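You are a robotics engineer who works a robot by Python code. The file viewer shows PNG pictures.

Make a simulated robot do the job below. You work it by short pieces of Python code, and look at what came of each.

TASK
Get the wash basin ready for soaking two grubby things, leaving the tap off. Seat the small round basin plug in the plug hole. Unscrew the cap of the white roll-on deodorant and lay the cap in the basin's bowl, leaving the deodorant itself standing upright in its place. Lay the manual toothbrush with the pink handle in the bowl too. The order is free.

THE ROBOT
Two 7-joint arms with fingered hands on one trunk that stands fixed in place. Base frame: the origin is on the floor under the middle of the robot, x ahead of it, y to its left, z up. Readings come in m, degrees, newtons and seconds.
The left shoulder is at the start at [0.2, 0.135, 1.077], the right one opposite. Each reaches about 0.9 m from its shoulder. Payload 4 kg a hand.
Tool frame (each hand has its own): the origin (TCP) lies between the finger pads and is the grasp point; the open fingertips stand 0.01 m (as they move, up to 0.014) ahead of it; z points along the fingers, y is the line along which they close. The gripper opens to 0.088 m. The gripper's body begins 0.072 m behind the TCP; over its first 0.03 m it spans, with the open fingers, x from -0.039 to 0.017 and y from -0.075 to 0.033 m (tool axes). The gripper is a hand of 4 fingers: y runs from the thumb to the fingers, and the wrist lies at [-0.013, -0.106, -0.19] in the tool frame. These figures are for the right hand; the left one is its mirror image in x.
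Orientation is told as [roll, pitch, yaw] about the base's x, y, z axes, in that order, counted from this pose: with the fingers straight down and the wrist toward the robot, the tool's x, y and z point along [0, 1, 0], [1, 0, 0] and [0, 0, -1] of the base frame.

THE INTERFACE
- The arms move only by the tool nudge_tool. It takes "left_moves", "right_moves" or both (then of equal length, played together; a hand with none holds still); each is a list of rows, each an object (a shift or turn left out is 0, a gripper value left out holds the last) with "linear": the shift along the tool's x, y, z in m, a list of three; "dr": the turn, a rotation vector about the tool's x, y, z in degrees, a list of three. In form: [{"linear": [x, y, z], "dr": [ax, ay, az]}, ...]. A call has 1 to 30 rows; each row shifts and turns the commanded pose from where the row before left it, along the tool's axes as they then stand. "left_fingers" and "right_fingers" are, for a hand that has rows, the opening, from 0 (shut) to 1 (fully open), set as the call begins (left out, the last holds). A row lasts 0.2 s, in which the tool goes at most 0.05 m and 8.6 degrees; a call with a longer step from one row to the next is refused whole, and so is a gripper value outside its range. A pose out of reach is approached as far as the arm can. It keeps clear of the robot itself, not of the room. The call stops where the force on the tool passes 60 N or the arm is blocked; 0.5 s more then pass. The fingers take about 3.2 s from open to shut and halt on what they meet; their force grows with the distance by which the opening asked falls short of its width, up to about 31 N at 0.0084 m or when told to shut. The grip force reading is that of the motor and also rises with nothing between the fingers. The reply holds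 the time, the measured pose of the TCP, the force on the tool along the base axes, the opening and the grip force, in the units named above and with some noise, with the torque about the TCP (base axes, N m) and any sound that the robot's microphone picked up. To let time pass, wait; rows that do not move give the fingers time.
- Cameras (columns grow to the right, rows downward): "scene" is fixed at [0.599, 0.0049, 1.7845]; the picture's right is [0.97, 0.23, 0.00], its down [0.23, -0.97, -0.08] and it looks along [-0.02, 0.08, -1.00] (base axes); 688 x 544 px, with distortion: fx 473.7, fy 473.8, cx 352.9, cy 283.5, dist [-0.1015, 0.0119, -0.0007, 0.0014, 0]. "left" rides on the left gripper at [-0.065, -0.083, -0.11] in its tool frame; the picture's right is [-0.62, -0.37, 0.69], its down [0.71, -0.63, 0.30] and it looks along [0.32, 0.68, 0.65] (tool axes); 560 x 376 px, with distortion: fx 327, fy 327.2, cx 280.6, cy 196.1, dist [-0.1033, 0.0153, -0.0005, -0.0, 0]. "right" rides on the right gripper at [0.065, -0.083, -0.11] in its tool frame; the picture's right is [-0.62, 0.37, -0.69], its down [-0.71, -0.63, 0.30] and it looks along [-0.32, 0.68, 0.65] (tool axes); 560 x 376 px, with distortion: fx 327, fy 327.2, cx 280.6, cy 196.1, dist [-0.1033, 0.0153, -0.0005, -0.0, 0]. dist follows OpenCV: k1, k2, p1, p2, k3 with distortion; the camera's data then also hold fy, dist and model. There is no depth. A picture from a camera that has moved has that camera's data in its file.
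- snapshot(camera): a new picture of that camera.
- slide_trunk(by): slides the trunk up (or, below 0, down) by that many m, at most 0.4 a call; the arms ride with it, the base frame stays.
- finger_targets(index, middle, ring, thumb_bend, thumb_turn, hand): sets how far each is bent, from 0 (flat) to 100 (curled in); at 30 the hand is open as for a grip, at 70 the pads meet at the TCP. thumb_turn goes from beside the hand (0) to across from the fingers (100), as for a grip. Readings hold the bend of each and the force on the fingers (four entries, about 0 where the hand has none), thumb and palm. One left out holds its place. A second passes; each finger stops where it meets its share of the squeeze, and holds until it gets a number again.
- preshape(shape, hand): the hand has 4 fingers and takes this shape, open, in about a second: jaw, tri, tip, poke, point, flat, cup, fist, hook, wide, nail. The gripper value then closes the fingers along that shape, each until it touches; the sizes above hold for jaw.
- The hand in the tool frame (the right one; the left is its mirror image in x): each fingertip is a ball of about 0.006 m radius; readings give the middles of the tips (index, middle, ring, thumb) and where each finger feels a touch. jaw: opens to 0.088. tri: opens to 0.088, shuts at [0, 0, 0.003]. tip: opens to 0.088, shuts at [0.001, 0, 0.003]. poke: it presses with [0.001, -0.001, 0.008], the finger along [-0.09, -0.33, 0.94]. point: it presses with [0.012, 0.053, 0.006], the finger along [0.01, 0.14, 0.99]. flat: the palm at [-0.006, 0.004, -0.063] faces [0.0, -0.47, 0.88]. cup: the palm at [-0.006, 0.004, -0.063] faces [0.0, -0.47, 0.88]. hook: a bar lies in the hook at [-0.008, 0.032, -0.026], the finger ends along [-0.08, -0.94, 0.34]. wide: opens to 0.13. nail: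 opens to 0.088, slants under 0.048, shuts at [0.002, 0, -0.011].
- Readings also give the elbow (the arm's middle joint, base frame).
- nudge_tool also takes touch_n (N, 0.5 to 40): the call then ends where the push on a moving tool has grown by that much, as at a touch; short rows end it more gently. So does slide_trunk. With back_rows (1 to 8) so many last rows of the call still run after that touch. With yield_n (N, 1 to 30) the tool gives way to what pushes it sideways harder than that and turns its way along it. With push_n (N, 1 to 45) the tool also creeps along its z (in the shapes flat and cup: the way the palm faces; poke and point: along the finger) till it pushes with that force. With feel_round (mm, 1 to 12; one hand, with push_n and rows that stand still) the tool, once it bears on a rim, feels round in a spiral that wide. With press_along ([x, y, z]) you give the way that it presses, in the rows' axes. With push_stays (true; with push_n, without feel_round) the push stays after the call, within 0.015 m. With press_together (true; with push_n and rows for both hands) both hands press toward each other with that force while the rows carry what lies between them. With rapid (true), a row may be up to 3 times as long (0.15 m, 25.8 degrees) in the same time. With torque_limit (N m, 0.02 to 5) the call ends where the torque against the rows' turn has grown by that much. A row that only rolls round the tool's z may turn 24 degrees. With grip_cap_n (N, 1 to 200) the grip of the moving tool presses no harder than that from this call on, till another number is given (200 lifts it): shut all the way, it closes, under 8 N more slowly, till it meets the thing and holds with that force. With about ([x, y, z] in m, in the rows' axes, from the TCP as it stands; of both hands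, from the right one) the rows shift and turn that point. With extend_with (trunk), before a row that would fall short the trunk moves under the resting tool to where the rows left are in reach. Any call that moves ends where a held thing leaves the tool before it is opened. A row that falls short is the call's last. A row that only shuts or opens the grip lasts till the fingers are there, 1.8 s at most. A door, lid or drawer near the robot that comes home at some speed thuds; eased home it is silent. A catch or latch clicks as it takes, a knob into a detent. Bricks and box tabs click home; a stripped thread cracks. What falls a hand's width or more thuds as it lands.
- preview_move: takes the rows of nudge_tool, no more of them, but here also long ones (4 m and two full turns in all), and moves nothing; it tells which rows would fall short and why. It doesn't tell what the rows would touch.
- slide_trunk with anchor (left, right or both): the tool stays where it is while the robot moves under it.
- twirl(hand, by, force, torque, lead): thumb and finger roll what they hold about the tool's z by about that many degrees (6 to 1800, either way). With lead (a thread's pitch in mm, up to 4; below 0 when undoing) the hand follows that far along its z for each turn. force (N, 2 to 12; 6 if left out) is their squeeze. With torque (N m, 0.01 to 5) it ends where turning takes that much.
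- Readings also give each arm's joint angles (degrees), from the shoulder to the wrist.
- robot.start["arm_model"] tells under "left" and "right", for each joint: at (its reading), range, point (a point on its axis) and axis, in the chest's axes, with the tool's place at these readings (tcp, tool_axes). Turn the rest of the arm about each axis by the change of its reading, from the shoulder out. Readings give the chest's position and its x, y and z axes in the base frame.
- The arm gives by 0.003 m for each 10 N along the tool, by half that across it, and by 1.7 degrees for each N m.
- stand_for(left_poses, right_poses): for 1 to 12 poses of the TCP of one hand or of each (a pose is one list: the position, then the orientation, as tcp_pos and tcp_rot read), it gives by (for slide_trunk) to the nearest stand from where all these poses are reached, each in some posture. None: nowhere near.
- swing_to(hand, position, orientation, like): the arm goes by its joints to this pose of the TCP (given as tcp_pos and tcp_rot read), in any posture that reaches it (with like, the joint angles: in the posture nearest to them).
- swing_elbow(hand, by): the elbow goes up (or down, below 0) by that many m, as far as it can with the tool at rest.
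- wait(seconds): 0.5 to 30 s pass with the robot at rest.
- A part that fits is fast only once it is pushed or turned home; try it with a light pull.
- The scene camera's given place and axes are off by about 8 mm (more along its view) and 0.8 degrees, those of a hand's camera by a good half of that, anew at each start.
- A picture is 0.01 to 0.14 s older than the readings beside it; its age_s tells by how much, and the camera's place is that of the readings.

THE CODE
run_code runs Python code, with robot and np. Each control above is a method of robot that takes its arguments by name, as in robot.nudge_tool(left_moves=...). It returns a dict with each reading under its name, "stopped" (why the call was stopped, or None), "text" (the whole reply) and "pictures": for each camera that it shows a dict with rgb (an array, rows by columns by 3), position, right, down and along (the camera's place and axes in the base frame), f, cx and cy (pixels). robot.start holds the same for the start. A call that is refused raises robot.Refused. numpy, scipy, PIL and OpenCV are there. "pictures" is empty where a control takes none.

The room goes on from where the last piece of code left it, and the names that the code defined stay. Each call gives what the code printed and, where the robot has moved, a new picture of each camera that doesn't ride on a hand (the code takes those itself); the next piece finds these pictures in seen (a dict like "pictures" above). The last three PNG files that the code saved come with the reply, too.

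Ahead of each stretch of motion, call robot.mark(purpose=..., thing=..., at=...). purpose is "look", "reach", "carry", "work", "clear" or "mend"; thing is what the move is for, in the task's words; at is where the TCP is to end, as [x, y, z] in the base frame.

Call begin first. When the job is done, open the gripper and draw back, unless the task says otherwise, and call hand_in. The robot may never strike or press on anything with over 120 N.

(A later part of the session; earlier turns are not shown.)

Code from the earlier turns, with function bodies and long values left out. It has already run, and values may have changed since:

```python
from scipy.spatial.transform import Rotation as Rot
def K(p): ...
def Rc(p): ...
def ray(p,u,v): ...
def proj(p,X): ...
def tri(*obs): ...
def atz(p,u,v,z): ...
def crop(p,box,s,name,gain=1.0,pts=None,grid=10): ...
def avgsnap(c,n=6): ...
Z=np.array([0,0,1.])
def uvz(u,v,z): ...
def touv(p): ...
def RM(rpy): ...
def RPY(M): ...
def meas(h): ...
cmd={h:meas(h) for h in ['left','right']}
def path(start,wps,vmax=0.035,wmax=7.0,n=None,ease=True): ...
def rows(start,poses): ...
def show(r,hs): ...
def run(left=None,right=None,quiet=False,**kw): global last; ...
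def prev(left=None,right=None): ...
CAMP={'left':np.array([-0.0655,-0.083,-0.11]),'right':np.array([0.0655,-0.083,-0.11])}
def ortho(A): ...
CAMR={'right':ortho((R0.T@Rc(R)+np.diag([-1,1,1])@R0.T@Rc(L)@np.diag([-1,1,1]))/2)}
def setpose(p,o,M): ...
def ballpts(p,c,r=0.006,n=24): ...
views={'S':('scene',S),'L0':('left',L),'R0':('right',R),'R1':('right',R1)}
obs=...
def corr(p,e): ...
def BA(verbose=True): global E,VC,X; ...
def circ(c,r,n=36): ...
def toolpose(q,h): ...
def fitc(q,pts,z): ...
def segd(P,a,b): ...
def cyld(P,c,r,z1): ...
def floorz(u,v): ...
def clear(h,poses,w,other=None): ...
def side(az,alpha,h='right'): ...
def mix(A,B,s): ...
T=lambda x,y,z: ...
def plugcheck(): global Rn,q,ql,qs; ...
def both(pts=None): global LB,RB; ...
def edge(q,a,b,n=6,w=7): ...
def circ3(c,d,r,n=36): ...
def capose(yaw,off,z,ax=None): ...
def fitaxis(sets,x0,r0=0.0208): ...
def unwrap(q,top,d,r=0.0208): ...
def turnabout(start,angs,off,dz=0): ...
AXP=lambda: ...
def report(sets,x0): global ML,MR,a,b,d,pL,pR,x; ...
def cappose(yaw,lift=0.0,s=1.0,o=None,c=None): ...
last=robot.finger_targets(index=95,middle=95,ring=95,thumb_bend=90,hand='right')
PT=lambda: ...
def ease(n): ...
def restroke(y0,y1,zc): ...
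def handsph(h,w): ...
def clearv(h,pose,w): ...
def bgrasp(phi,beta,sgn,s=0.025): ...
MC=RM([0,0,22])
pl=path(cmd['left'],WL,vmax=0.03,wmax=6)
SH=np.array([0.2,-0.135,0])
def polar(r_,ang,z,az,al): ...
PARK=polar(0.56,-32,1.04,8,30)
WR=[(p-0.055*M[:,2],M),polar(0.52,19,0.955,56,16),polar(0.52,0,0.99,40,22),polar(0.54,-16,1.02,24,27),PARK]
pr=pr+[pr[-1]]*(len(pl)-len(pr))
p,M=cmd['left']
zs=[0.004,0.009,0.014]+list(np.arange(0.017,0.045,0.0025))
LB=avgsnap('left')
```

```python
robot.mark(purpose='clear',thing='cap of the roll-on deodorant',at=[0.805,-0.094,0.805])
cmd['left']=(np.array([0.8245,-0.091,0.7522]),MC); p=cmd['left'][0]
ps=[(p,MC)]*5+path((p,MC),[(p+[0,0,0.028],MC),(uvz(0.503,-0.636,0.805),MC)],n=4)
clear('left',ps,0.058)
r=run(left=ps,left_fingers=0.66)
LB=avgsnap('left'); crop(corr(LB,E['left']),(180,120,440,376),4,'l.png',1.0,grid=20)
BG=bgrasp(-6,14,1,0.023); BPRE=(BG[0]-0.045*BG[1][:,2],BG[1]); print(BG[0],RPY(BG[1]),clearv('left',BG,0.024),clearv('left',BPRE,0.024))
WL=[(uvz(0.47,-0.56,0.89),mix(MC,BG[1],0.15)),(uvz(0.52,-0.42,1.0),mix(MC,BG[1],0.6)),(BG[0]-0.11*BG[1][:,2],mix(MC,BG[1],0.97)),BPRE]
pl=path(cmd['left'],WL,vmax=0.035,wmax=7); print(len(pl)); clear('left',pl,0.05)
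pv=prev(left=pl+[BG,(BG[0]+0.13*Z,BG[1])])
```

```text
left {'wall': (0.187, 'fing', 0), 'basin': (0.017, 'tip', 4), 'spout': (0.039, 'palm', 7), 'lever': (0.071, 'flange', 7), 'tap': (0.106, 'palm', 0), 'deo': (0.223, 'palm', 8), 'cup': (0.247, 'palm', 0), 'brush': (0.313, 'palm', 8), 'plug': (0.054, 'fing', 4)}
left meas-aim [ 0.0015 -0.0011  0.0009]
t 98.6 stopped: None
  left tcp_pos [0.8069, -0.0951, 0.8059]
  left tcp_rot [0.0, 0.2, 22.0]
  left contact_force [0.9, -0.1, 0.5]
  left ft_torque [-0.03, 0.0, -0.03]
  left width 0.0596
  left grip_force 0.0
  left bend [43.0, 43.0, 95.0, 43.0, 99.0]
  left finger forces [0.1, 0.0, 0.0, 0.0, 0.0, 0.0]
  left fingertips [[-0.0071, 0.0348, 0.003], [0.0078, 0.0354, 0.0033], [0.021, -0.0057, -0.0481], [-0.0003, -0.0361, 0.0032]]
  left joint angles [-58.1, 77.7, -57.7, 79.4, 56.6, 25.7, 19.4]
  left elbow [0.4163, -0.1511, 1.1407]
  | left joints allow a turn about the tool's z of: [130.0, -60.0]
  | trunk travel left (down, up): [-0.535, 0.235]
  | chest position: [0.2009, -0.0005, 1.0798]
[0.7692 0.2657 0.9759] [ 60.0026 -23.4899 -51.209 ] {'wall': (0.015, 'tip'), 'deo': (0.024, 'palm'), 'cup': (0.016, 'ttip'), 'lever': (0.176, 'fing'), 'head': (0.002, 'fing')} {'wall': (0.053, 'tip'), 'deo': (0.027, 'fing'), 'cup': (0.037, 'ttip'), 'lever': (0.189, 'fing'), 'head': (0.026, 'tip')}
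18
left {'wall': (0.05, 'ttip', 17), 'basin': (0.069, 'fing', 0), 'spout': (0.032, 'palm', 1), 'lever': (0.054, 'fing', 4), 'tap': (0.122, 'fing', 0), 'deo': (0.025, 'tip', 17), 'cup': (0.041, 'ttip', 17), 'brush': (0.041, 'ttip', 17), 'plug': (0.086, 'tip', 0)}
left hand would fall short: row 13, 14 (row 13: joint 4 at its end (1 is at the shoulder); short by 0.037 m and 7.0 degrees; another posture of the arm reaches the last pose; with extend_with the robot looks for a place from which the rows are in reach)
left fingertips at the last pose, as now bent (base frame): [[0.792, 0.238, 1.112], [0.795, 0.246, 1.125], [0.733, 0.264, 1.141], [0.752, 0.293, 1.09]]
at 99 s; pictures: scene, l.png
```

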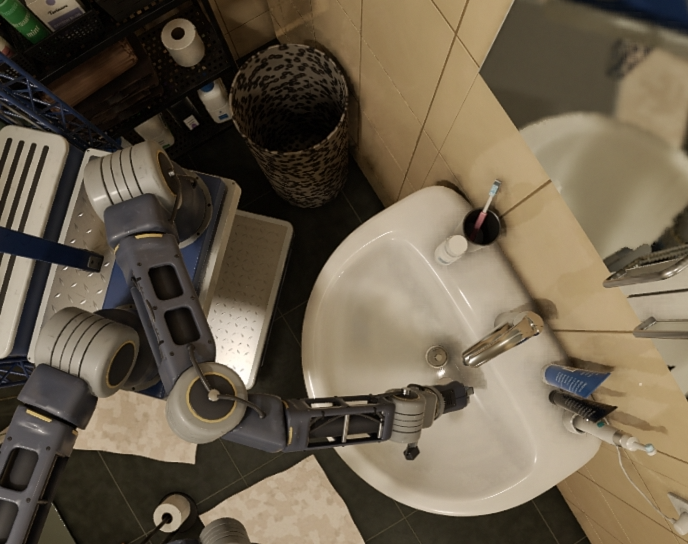

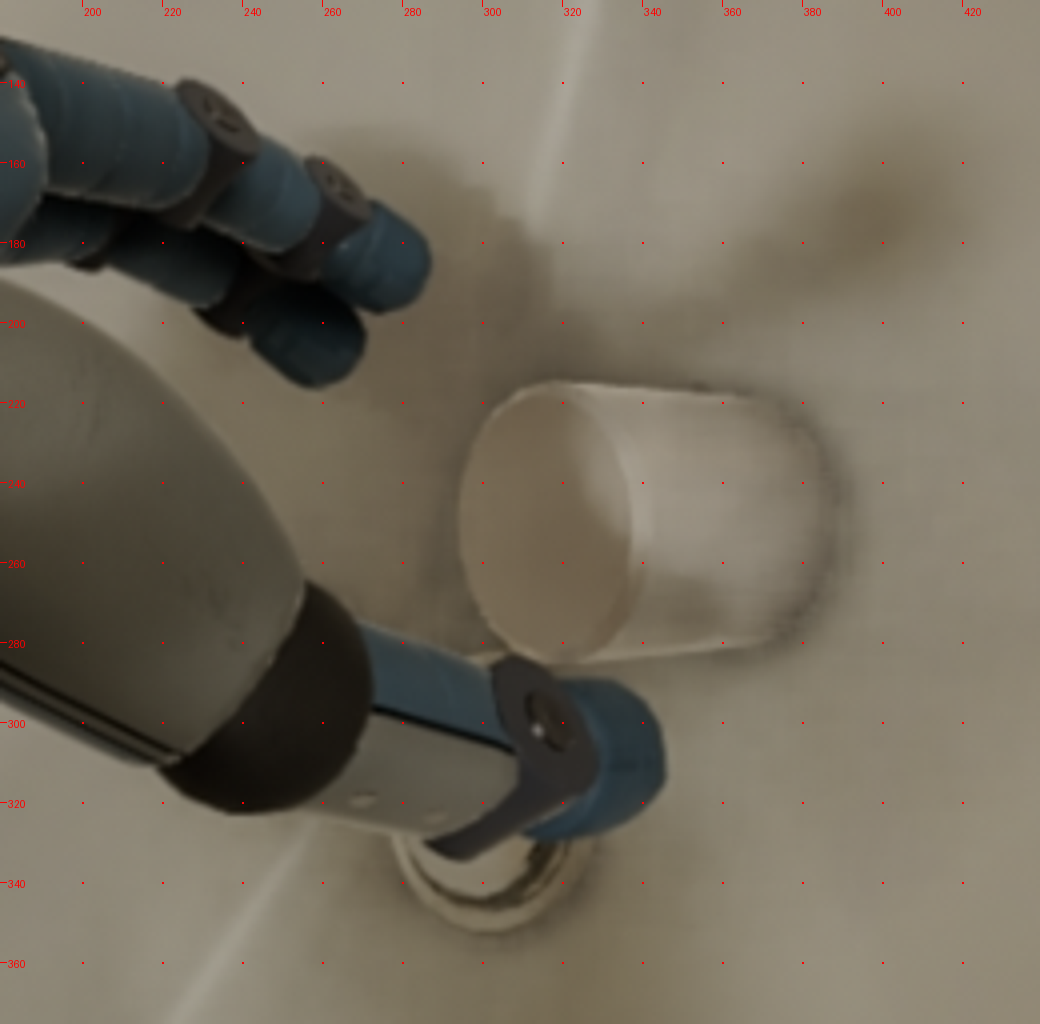

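```python
cmd['left']=((cmd['left'][0]+meas('left')[0])/2,MC)
for w1,w2,k in [((0.475,-0.555,0.89),(0.55,-0.425,1.0),0.085),((0.48,-0.55,0.89),(0.57,-0.42,1.02),0.075)]:
    WL=[(uvz(*w1),mix(MC,BG[1],0.12)),(uvz(*w2),mix(MC,BG[1],0.55)),(BG[0]-k*BG[1][:,2]+[0,0,0.004],mix(MC,BG[1],0.92)),BPRE]
    pl=path(cmd['left'],WL,vmax=0.035,wmax=6); print(len(pl)); clear('left',pl[:6],0.055); clear('left',pl[6:],0.03)
    print([round(float(np.linalg.norm(p_+M_@[0.013,-0.106,-0.19]-[0.2,0.135,1.079])),2) for p_,M_ in pl])
    pv=prev(left=pl+[BG,(BG[0]+0.13*Z,BG[1])])
```

```text
19
left {'wall': (0.209, 'fing', 0), 'basin': (0.067, 'fing', 0), 'spout': (0.028, 'palm', 1), 'lever': (0.05, 'fing', 5), 'tap': (0.12, 'fing', 0), 'deo': (0.165, 'fing', 5), 'cup': (0.205, 'fing', 5), 'brush': (0.258, 'fing', 5), 'plug': (0.086, 'tip', 0)}
left {'wall': (0.051, 'ttip', 12), 'basin': (0.091, 'cam', 12), 'spout': (0.064, 'fing', 0), 'lever': (0.057, 'fing', 0), 'tap': (0.14, 'fing', 2), 'deo': (0.027, 'tip', 12), 'cup': (0.038, 'ttip', 12), 'brush': (0.036, 'tip', 12), 'plug': (0.205, 'tip', 0)}
[0.56, 0.53, 0.51, 0.48, 0.46, 0.43, 0.41, 0.38, 0.36, 0.34, 0.33, 0.31, 0.3, 0.29, 0.29, 0.29, 0.31, 0.33, 0.35]
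every row is in reach
left fingertips at the last pose, as now bent (base frame): [[0.791, 0.238, 1.112], [0.795, 0.246, 1.124], [0.733, 0.265, 1.141], [0.752, 0.293, 1.089]]
19
left {'wall': (0.209, 'fing', 0), 'basin': (0.067, 'fing', 0), 'spout': (0.027, 'palm', 1), 'lever': (0.047, 'fing', 5), 'tap': (0.12, 'fing', 0), 'deo': (0.158, 'fing', 5), 'cup': (0.198, 'fing', 5), 'brush': (0.251, 'fing', 5), 'plug': (0.086, 'tip', 0)}
left {'wall': (0.051, 'ttip', 12), 'basin': (0.091, 'cam', 12), 'spout': (0.063, 'tip', 0), 'lever': (0.052, 'fing', 0), 'tap': (0.134, 'fing', 1), 'deo': (0.027, 'tip', 12), 'cup': (0.038, 'ttip', 12), 'brush': (0.036, 'tip', 12), 'plug': (0.213, 'tip', 0)}
[0.56, 0.53, 0.51, 0.48, 0.45, 0.43, 0.41, 0.39, 0.37, 0.35, 0.34, 0.32, 0.31, 0.3, 0.3, 0.3, 0.32, 0.34, 0.35]
every row is in reach
left fingertips at the last pose, as now bent (base frame): [[0.791, 0.239, 1.112], [0.795, 0.247, 1.124], [0.733, 0.265, 1.141], [0.752, 0.293, 1.089]]
at 99 s; pictures: scene
```

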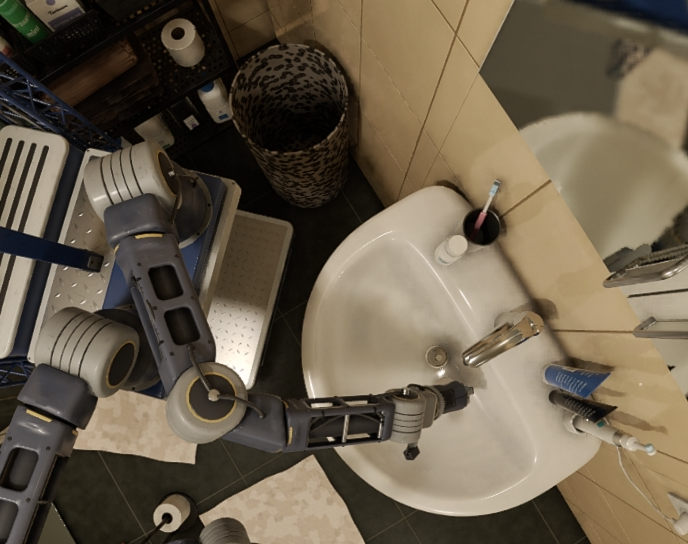

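```python
robot.mark(purpose='reach',thing='toothbrush with the pink handle',at=[float(v) for v in BG[0].round(3)])
WL=[(uvz(0.465,-0.555,0.885),mix(MC,BG[1],0.12)),(uvz(0.57,-0.415,1.025),mix(MC,BG[1],0.55)),(BG[0]-0.075*BG[1][:,2]+[0,0,0.005],mix(MC,BG[1],0.92)),BPRE]
pl=path(cmd['left'],WL,vmax=0.035,wmax=6); clear('left',pl,0.05)
pv=prev(left=pl)
assert 'every row is in reach' in pv['text']
r=run(left=pl,left_fingers=0.28)
LH1=avgsnap('left'); q=corr(LH1,E['left'])
crop(q,(0,0,560,376),2,'l.png',1.3,grid=20,pts=[X['pink'],X['neck'],X['head']])
crop(q,(220,130,400,330),5,'r.png',1.3,pts=[X['pink'],X['neck'],X['head']]); print(proj(q,[X['pink'],X['neck'],X['head']]))
```

```text
left {'wall': (0.05, 'ttip', 19), 'basin': (0.068, 'ttip', 0), 'spout': (0.034, 'palm', 1), 'lever': (0.055, 'fing', 6), 'tap': (0.123, 'fing', 0), 'deo': (0.025, 'tip', 19), 'cup': (0.041, 'ttip', 19), 'brush': (0.041, 'ttip', 19), 'plug': (0.085, 'tip', 0)}
every row is in reach
left fingertips at the last pose, as now bent (base frame): [[0.755, 0.221, 1.003], [0.758, 0.229, 1.015], [0.697, 0.247, 1.032], [0.716, 0.276, 0.98]]
left meas-aim [ 0.0021  0.0027 -0.0021]
t 103.6 stopped: None
  left tcp_pos [0.7353, 0.251, 0.9944]
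  left tcp_rot [60.1, -23.4, -51.3]
  left contact_force [-0.4, -0.2, 0.3]
  left ft_torque [-0.01, -0.01, 0.0]
  left width 0.0251
  left grip_force 0.0
  left bend [59.0, 59.0, 95.0, 58.0, 100.0]
  left finger forces [0.0, 0.0, 0.0, 0.0, 0.0, 0.1]
  left fingertips [[-0.007, 0.018, 0.0034], [0.0066, 0.0181, 0.0027], [0.0214, -0.0064, -0.0457], [0.0002, -0.0192, 0.0019]]
  left joint angles [-18.1, 46.8, -47.0, 131.6, -25.2, -85.6, -18.9]
  left elbow [0.4751, 0.0762, 1.3081]
  | left joints allow a turn about the tool's z of: [340.0, -360.0]
  | trunk travel left (down, up): [-0.535, 0.235]
  | chest position: [0.2009, -0.0001, 1.08]
[[372.0063 231.5973]
 [304.2435 281.708 ]
 [267.8686 313.9158]]
at 104 s; pictures: scene, l.png, r.png
```

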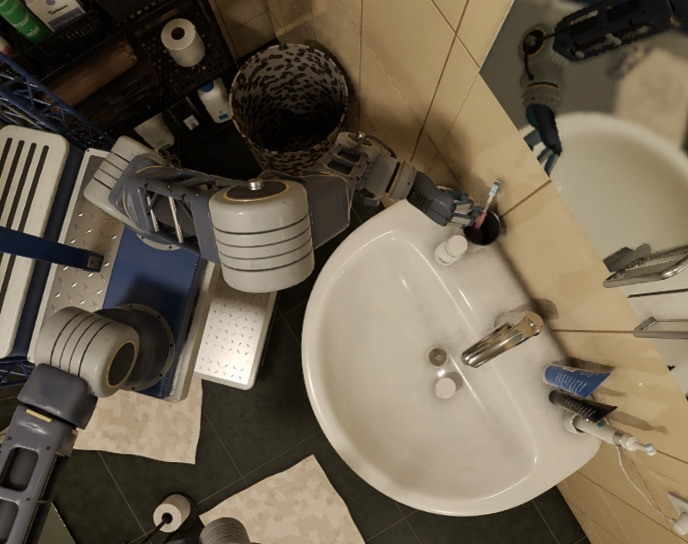

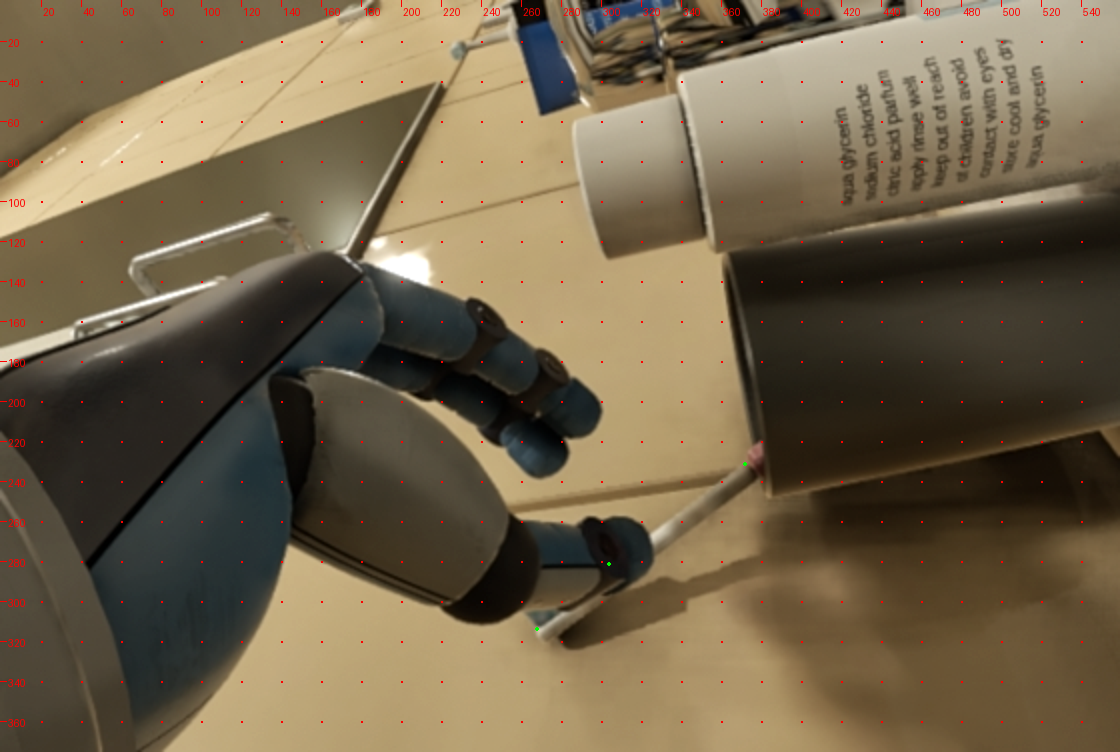

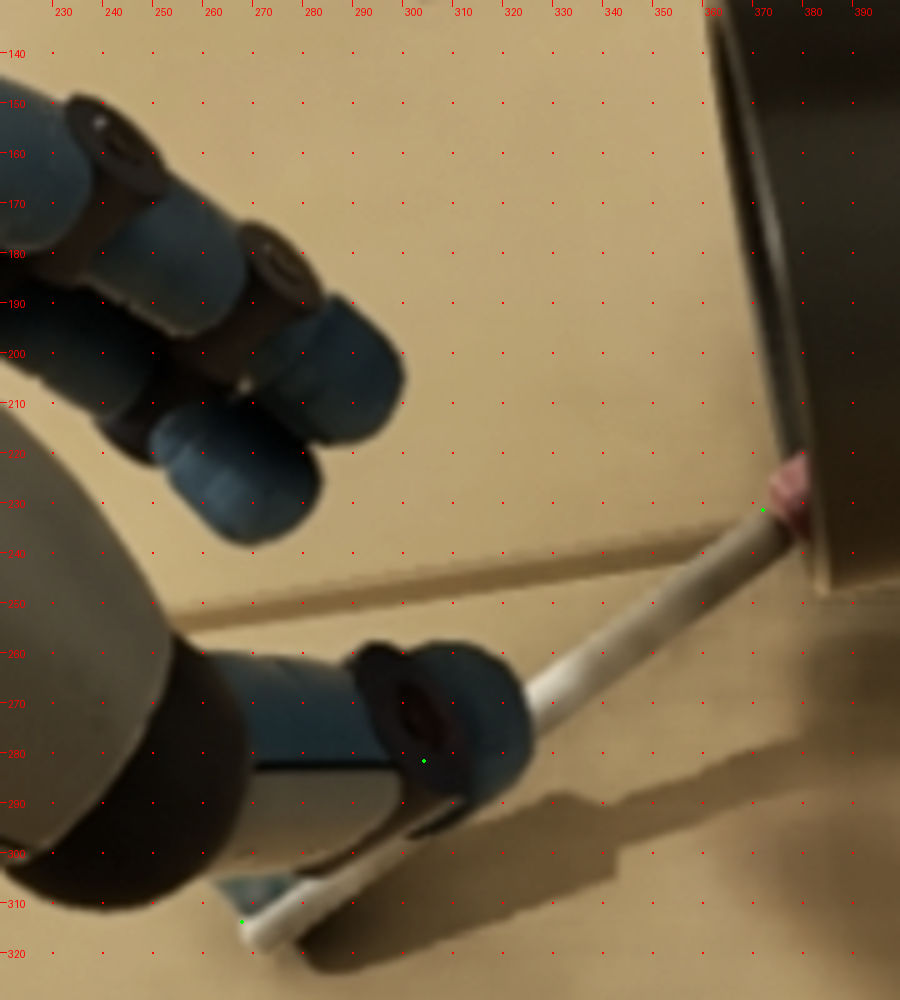

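```python
views['LH']=('left',LH1); obs['pink']['LH']=(376,233,1.2); obs['head']['LH']=(269.5,317,2.0); obs['neck']['LH']=(307,284.5,2.5)
BA(False); BP=X['pink']; ND=(X['neck']-BP)/np.linalg.norm(X['neck']-BP); print(BP,ND)
pL,ML=toolpose(VC['LH'],'left'); print(pL,RPY(ML),cmd['left'][0])
gt=ML.T@(BP+0.0235*ND-pL); print('neck in tool',gt,ML.T@ND)
cmd['left']=(pL,cmd['left'][1]); M=cmd['left'][1]
BG=(pL+M@(gt-[0,-0.0005,0.0025]),M); print(clearv('left',BG,0.025))
assert np.linalg.norm(gt-[0,0,0.048])<0.008
r=run(left=path(cmd['left'],[BG],n=5),quiet=True); print(r['left_finger forces'],r['left_contact_force'])
LB=avgsnap('left'); crop(corr(LB,E['left']),(200,130,400,330),5,'r.png',1.3,pts=[X['pink'],X['neck'],X['head']])
if max(r['left_finger forces'])<0.5:
    r=run(left=[cmd['left']]*2,left_fingers=0.0,grip_cap_n=14)
LB=avgsnap('left'); crop(corr(LB,E['left']),(200,130,400,330),5,'l.png',1.3,pts=[X['pink'],X['neck'],X['head']])
```

```text
[0.7721 0.2564 0.9537] [-0.0272  0.472   0.8812]
[0.7359 0.2499 0.9946] [ 60.123  -23.4862 -51.436 ] [0.7332 0.2483 0.9965]
neck in tool [ 0.0003 -0.0003  0.0446] [ 0.9701 -0.0029 -0.2425]
{'wall': (0.014, 'ttip'), 'deo': (0.024, 'palm'), 'cup': (0.016, 'ttip'), 'lever': (0.176, 'fing'), 'head': (0.002, 'fing')}
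left meas-aim [-0.0014 -0.002   0.001 ]
[0.1, 0.0, 0.0, 0.0, 0.0, 0.0] [-0.7, 0.5, 0.0]
left meas-aim [-0.001  -0.0023  0.0014]
t 106.8 stopped: None
  left tcp_pos [0.7687, 0.2639, 0.9771]
  left tcp_rot [60.1, -23.4, -51.4]
  left contact_force [-1.4, -0.7, -0.3]
  left ft_torque [0.0, 0.01, 0.01]
  left width 0.0
  left grip_force 4.8
  left bend [70.0, 71.0, 97.0, 68.0, 100.0]
  left finger forces [0.1, 3.0, 0.0, 0.0, 3.1, 0.1]
  left fingertips [[-0.0068, 0.0024, 0.0025], [0.0086, 0.0025, 0.0034], [0.0212, -0.0047, -0.0506], [-0.0005, -0.0057, 0.0024]]
  left joint angles [-15.0, 51.3, -44.8, 124.2, -24.0, -83.6, -17.1]
  left elbow [0.4938, 0.0826, 1.2851]
  | left_mean force: [-0.19, -0.68, 0.19]
  | left_touch: [-, [0.0082, -0.0007, 0.0058], -, [0.0004, -0.0031, 0.0042]]
  | right_mean force: [0.16, -0.19, -0.2]
  | left joints allow a turn about the tool's z of: [340.0, -360.0]
  | trunk travel left (down, up): [-0.535, 0.235]
  | chest position: [0.2009, -0.0002, 1.08]
at 107 s; pictures: scene, r.png, l.png
```

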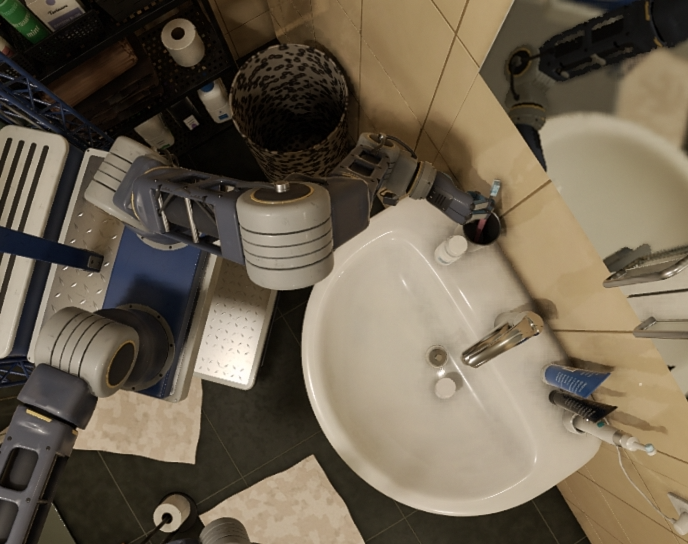

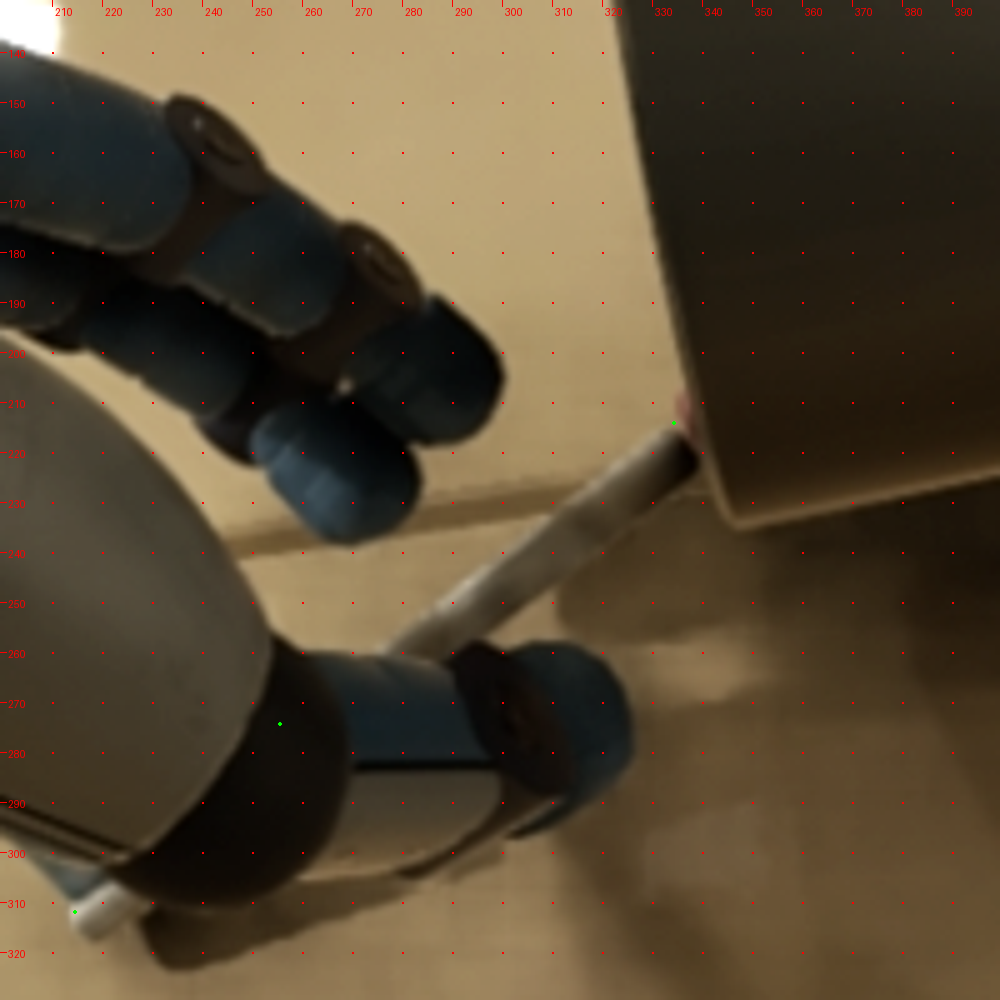

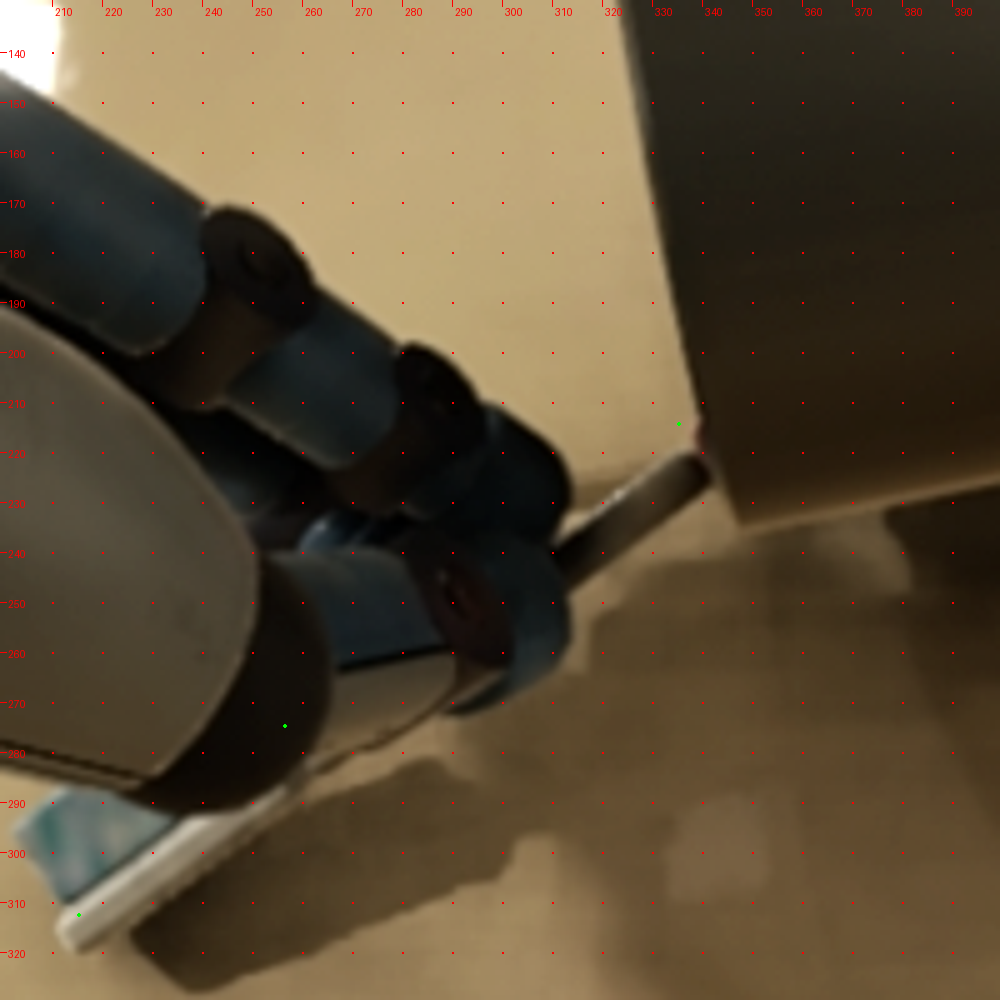

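```python
LB=avgsnap('left'); qt=corr(setpose(LB,CAMP['left'],CAMR['left']),E['left'])
def aty(q,u,v,y):
    o,d=ray(q,u,v); return (o+d*(y-o[1])/d[1]).round(4)
print('before',[aty(qt,u,v,0.0) for u,v in [(336,218.5),(310,237),(285,257),(215.5,314)]])
print('now',[aty(qt,u,v,-0.002) for u,v in [(339,223),(312,243),(213,316.5)]])
pL,ML=toolpose(corr(LB,E['left']),'left'); print(pL,[ML.T@(X[k]-pL) for k in ['pink','neck','head']])
print(proj(qt,[[-0.007,0.018,0.0034],[0.0066,0.0181,0.0027],[0.0002,-0.0192,0.0019]]))
Sx=corr(avgsnap('scene'),E['scene']); crop(Sx,(440,165,520,255),11,'s.png',1.5,pts=[X['pink'],X['neck'],X['head']]+[pL+ML@t for t in last['left_fingertips']])
```

```text
before [array([-0.0207,  0.    ,  0.0149]), array([-0.0061,  0.    ,  0.0103]), array([0.0096, 0.    , 0.0072]), array([ 0.0591,  0.    , -0.0013])]
now [array([-0.0201, -0.002 ,  0.0164]), array([-0.0045, -0.002 ,  0.0122]), array([ 0.0587, -0.002 , -0.0037])]
[0.769  0.2648 0.9774] [array([-0.0232, -0.0015,  0.0101]), array([ 0.0233, -0.0017, -0.0015]), array([ 0.0525, -0.004 , -0.007 ])]
[[287.1629 207.0994]
 [269.5269 225.0773]
 [307.1876 274.1382]]
at 107 s; pictures: s.png
```

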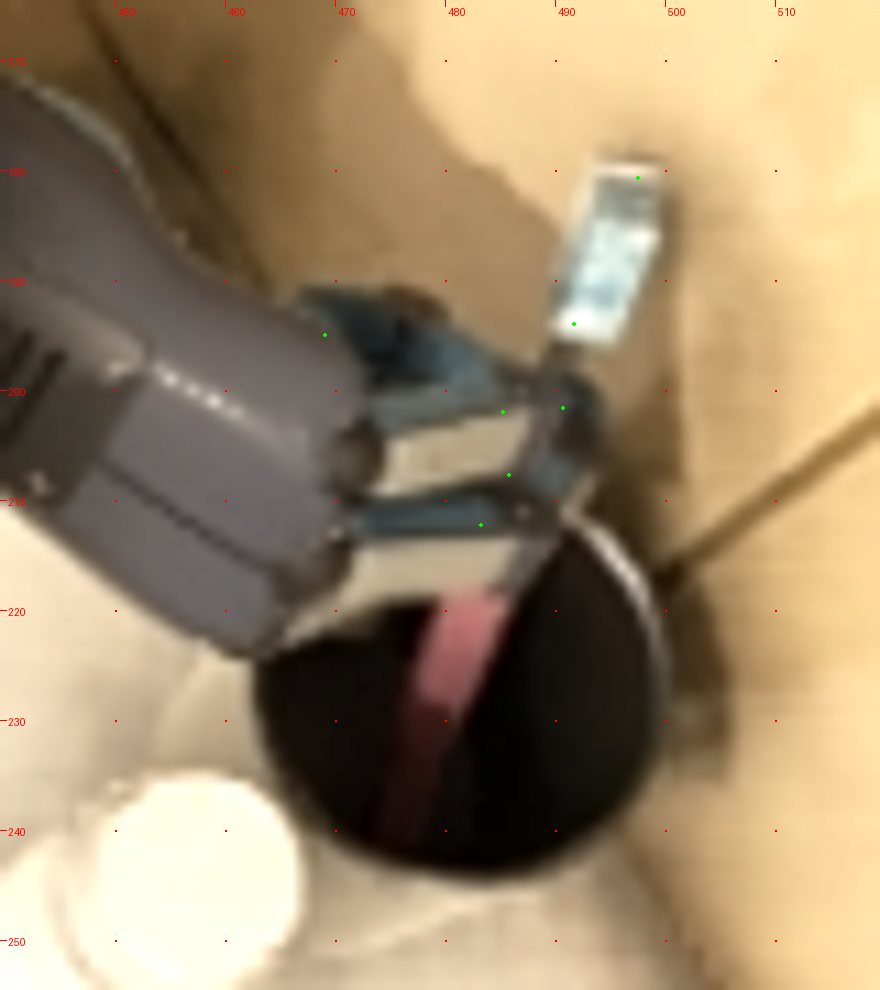

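```python
robot.mark(purpose='mend',thing='toothbrush with the pink handle',at=[0.774,0.267,0.975])
cmd['left']=(np.array([0.7689,0.2644,0.9772]),cmd['left'][1]); p,M=cmd['left']
M2=M@Rot.from_rotvec([0,7,0],degrees=True).as_matrix(); print(M.T@ND,M2.T@ND)
assert abs((M2.T@ND)[2])<abs((M.T@ND)[2])
c=p+M@[0.0005,-0.001,0.008]; g=(c-M2@[0,0,0.0022],M2); print(g[0],clearv('left',g,0.018))
r=run(left=[cmd['left']]*2+path(cmd['left'],[g],n=3),left_fingers=0.2,quiet=True); print(r['left_finger forces'],r['left_contact_force'])
LB=avgsnap('left'); qt=corr(setpose(LB,CAMP['left'],CAMR['left']),E['left'])
crop(qt,(200,130,400,330),5,'r.png',1.3,pts=[[x_,0,0.0025-0.12*x_] for x_ in np.arange(-0.025,0.056,0.005)])
pL,ML=toolpose(corr(LB,E['left']),'left')
Sx=corr(avgsnap('scene'),E['scene']); crop(Sx,(440,165,520,255),11,'s.png',1.5,pts=[X['pink'],X['neck'],X['head']]+[pL+ML@t for t in last['left_fingertips']])
```

```text
[ 0.97   -0.0019 -0.243 ] [ 0.9924 -0.0019 -0.123 ]
[0.773  0.2675 0.9743] {'wall': (0.011, 'ttip'), 'deo': (0.015, 'palm'), 'cup': (0.014, 'ttip'), 'lever': (0.175, 'fing'), 'head': (0.002, 'fing')}
left meas-aim [-0.0015  0.0012  0.0017]
[0.0, 0.1, 0.0, 0.1, 0.1, 0.1] [0.2, 0.4, -0.6]
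at 109 s; pictures: scene, r.png, s.png
```

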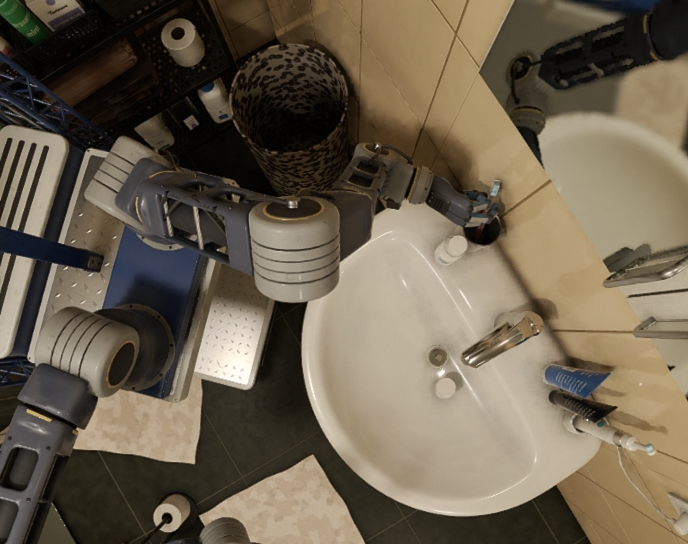

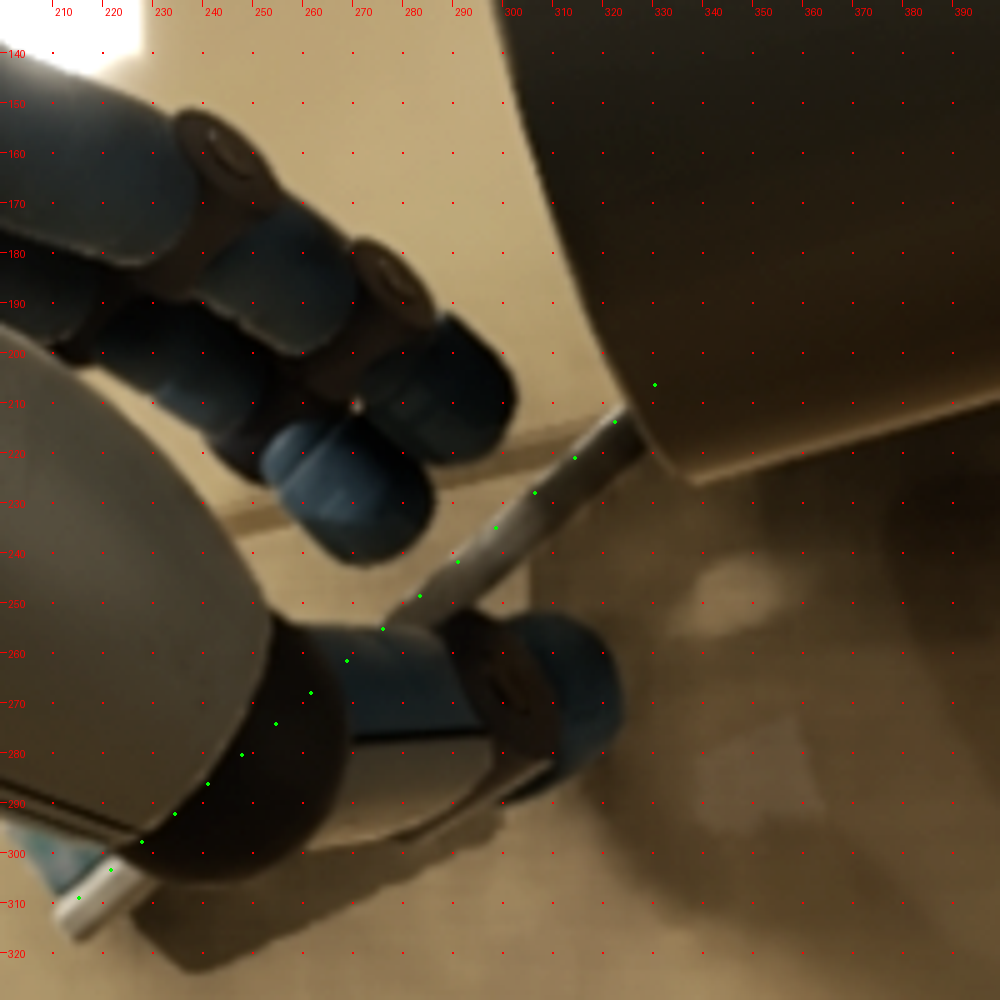

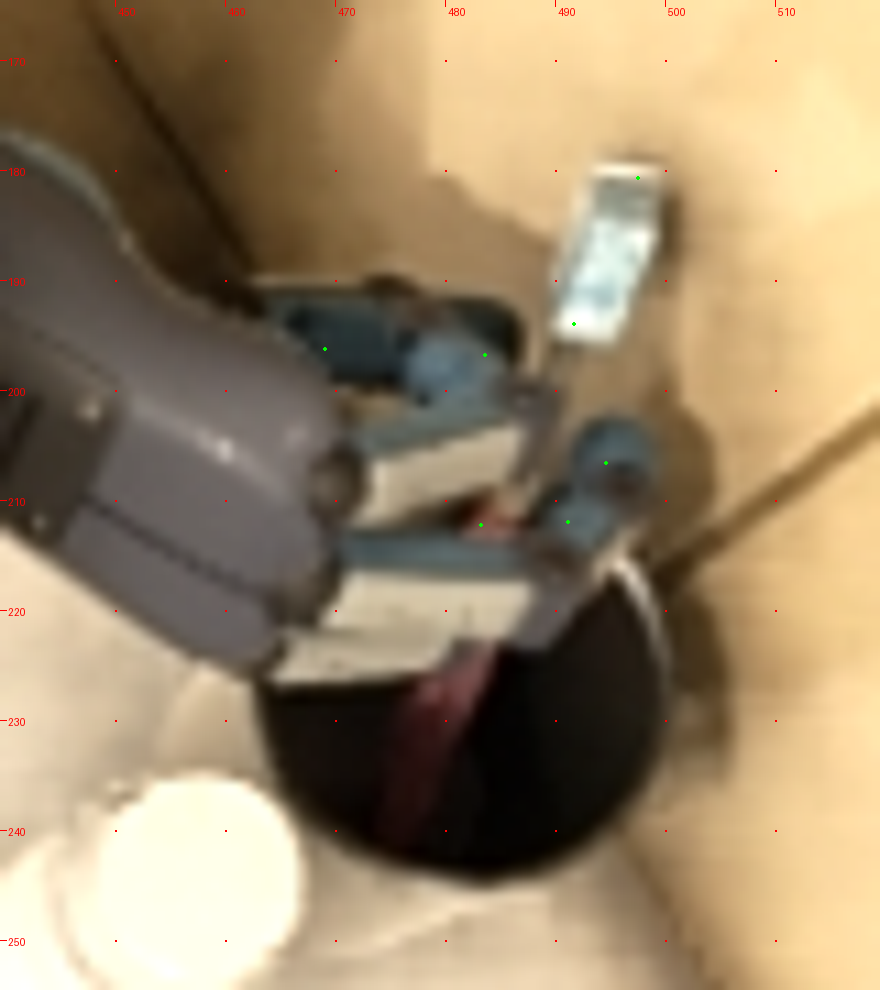

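```python
p,M=cmd['left']; g=(p+M@[0,0,0.0025],M)
r=run(left=[g]*5,left_fingers=0.0,grip_cap_n=14)
LB=avgsnap('left'); qt=corr(setpose(LB,CAMP['left'],CAMR['left']),E['left'])
LINE=[[x_,0,0.0025-0.12*x_] for x_ in np.arange(-0.14,0.056,0.01)]
crop(qt,(200,130,400,330),5,'r.png',1.3,pts=LINE)
```

```text
left meas-aim [-0.0022  0.0002  0.0003]
t 110.7 stopped: None
  left tcp_pos [0.7729, 0.2688, 0.9737]
  left tcp_rot [66.9, -23.2, -51.2]
  left contact_force [-0.6, 0.4, 0.4]
  left ft_torque [0.02, -0.02, -0.03]
  left width 0.0033
  left grip_force 13.8
  left bend [71.0, 72.0, 98.0, 68.0, 100.0]
  left finger forces [0.0, 0.1, 1.1, 0.1, 0.0, 0.0]
  left fingertips [[-0.0063, 0.0045, 0.0024], [0.0089, 0.0012, 0.0016], [0.0211, -0.0059, -0.0499], [-0.0011, -0.0019, 0.0007]]
  left joint angles [-16.0, 55.0, -44.1, 123.9, -15.5, -87.2, -21.7]
  left elbow [0.5053, 0.072, 1.2644]
  | left_mean force: [-0.04, 0.34, 0.09]
  | left_touch: [-, -, [0.0251, 0.0097, -0.0251], -]
  | right_mean force: [0.13, -0.26, -0.1]
  | left joints allow a turn about the tool's z of: [360.0, -350.0]
  | trunk travel left (down, up): [-0.535, 0.235]
  | chest position: [0.201, -0.0001, 1.0796]
at 111 s; pictures: scene, r.png
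```

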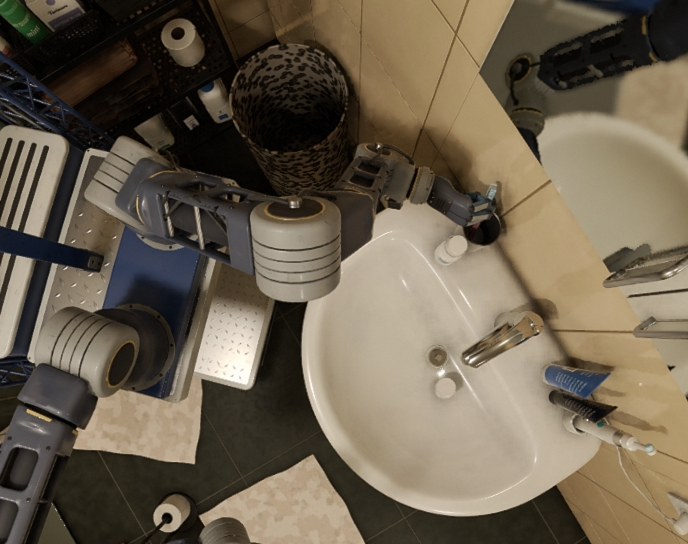

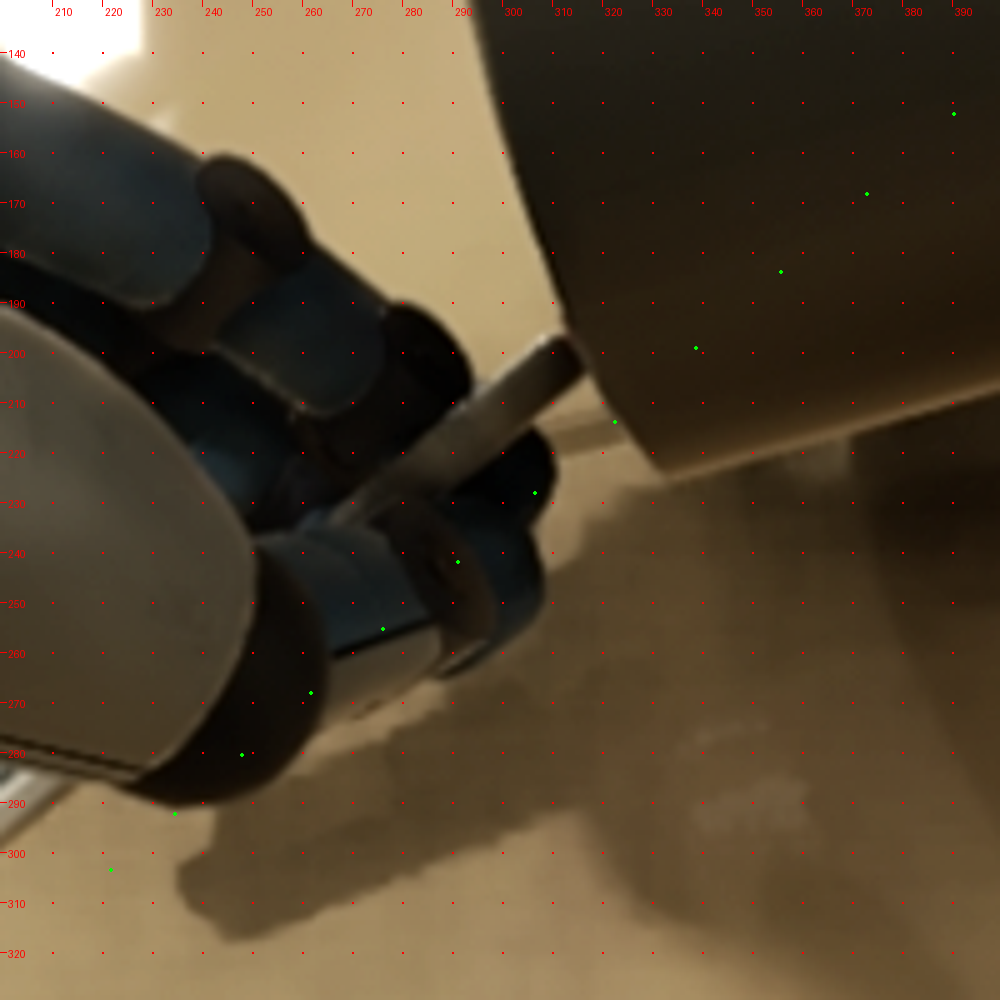

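```python
p,M=cmd['left']
r=run(left=[(p-M@[0,0,s],M) for s in (0.001,0.002,0.003)],left_fingers=0.2)
def brushpics():
    global qt,Sx,pL,ML,LB
    LB=avgsnap('left'); qt=corr(setpose(LB,CAMP['left'],CAMR['left']),E['left'])
    crop(qt,(170,130,380,330),5,'r.png',1.5,pts=LINE)
    pL,ML=toolpose(corr(LB,E['left']),'left'); print(pL)
    Sx=corr(avgsnap('scene'),E['scene']); crop(Sx,(450,170,515,245),14,'s.png',1.4,pts=[pL+ML@t for t in last['left_fingertips']]+[pL+ML@t for t in LINE[8:]],grid=5)
brushpics()
```

```text
left meas-aim [-0.0017  0.     -0.0015]
t 111.8 stopped: None
  left tcp_pos [0.7709, 0.2673, 0.973]
  left tcp_rot [66.9, -23.2, -51.3]
  left contact_force [-0.9, 0.4, 1.1]
  left ft_torque [0.01, 0.02, -0.02]
  left width 0.0162
  left grip_force 0.2
  left bend [63.0, 63.0, 96.0, 63.0, 100.0]
  left finger forces [0.0, 0.0, 0.2, 0.1, 0.0, 0.1]
  left fingertips [[-0.008, 0.0137, 0.0036], [0.0076, 0.0143, 0.0033], [0.0211, -0.0053, -0.0471], [0.0003, -0.0144, 0.0025]]
  left joint angles [-16.3, 54.8, -44.0, 124.3, -15.4, -87.3, -21.9]
  left elbow [0.5068, 0.0765, 1.2687]
  | left joints allow a turn about the tool's z of: [360.0, -350.0]
  | trunk travel left (down, up): [-0.535, 0.235]
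  | chest position: [0.2009, -0.0001, 1.0796]
[0.7725 0.268  0.9732]
at 112 s; pictures: scene, r.png, s.png
```

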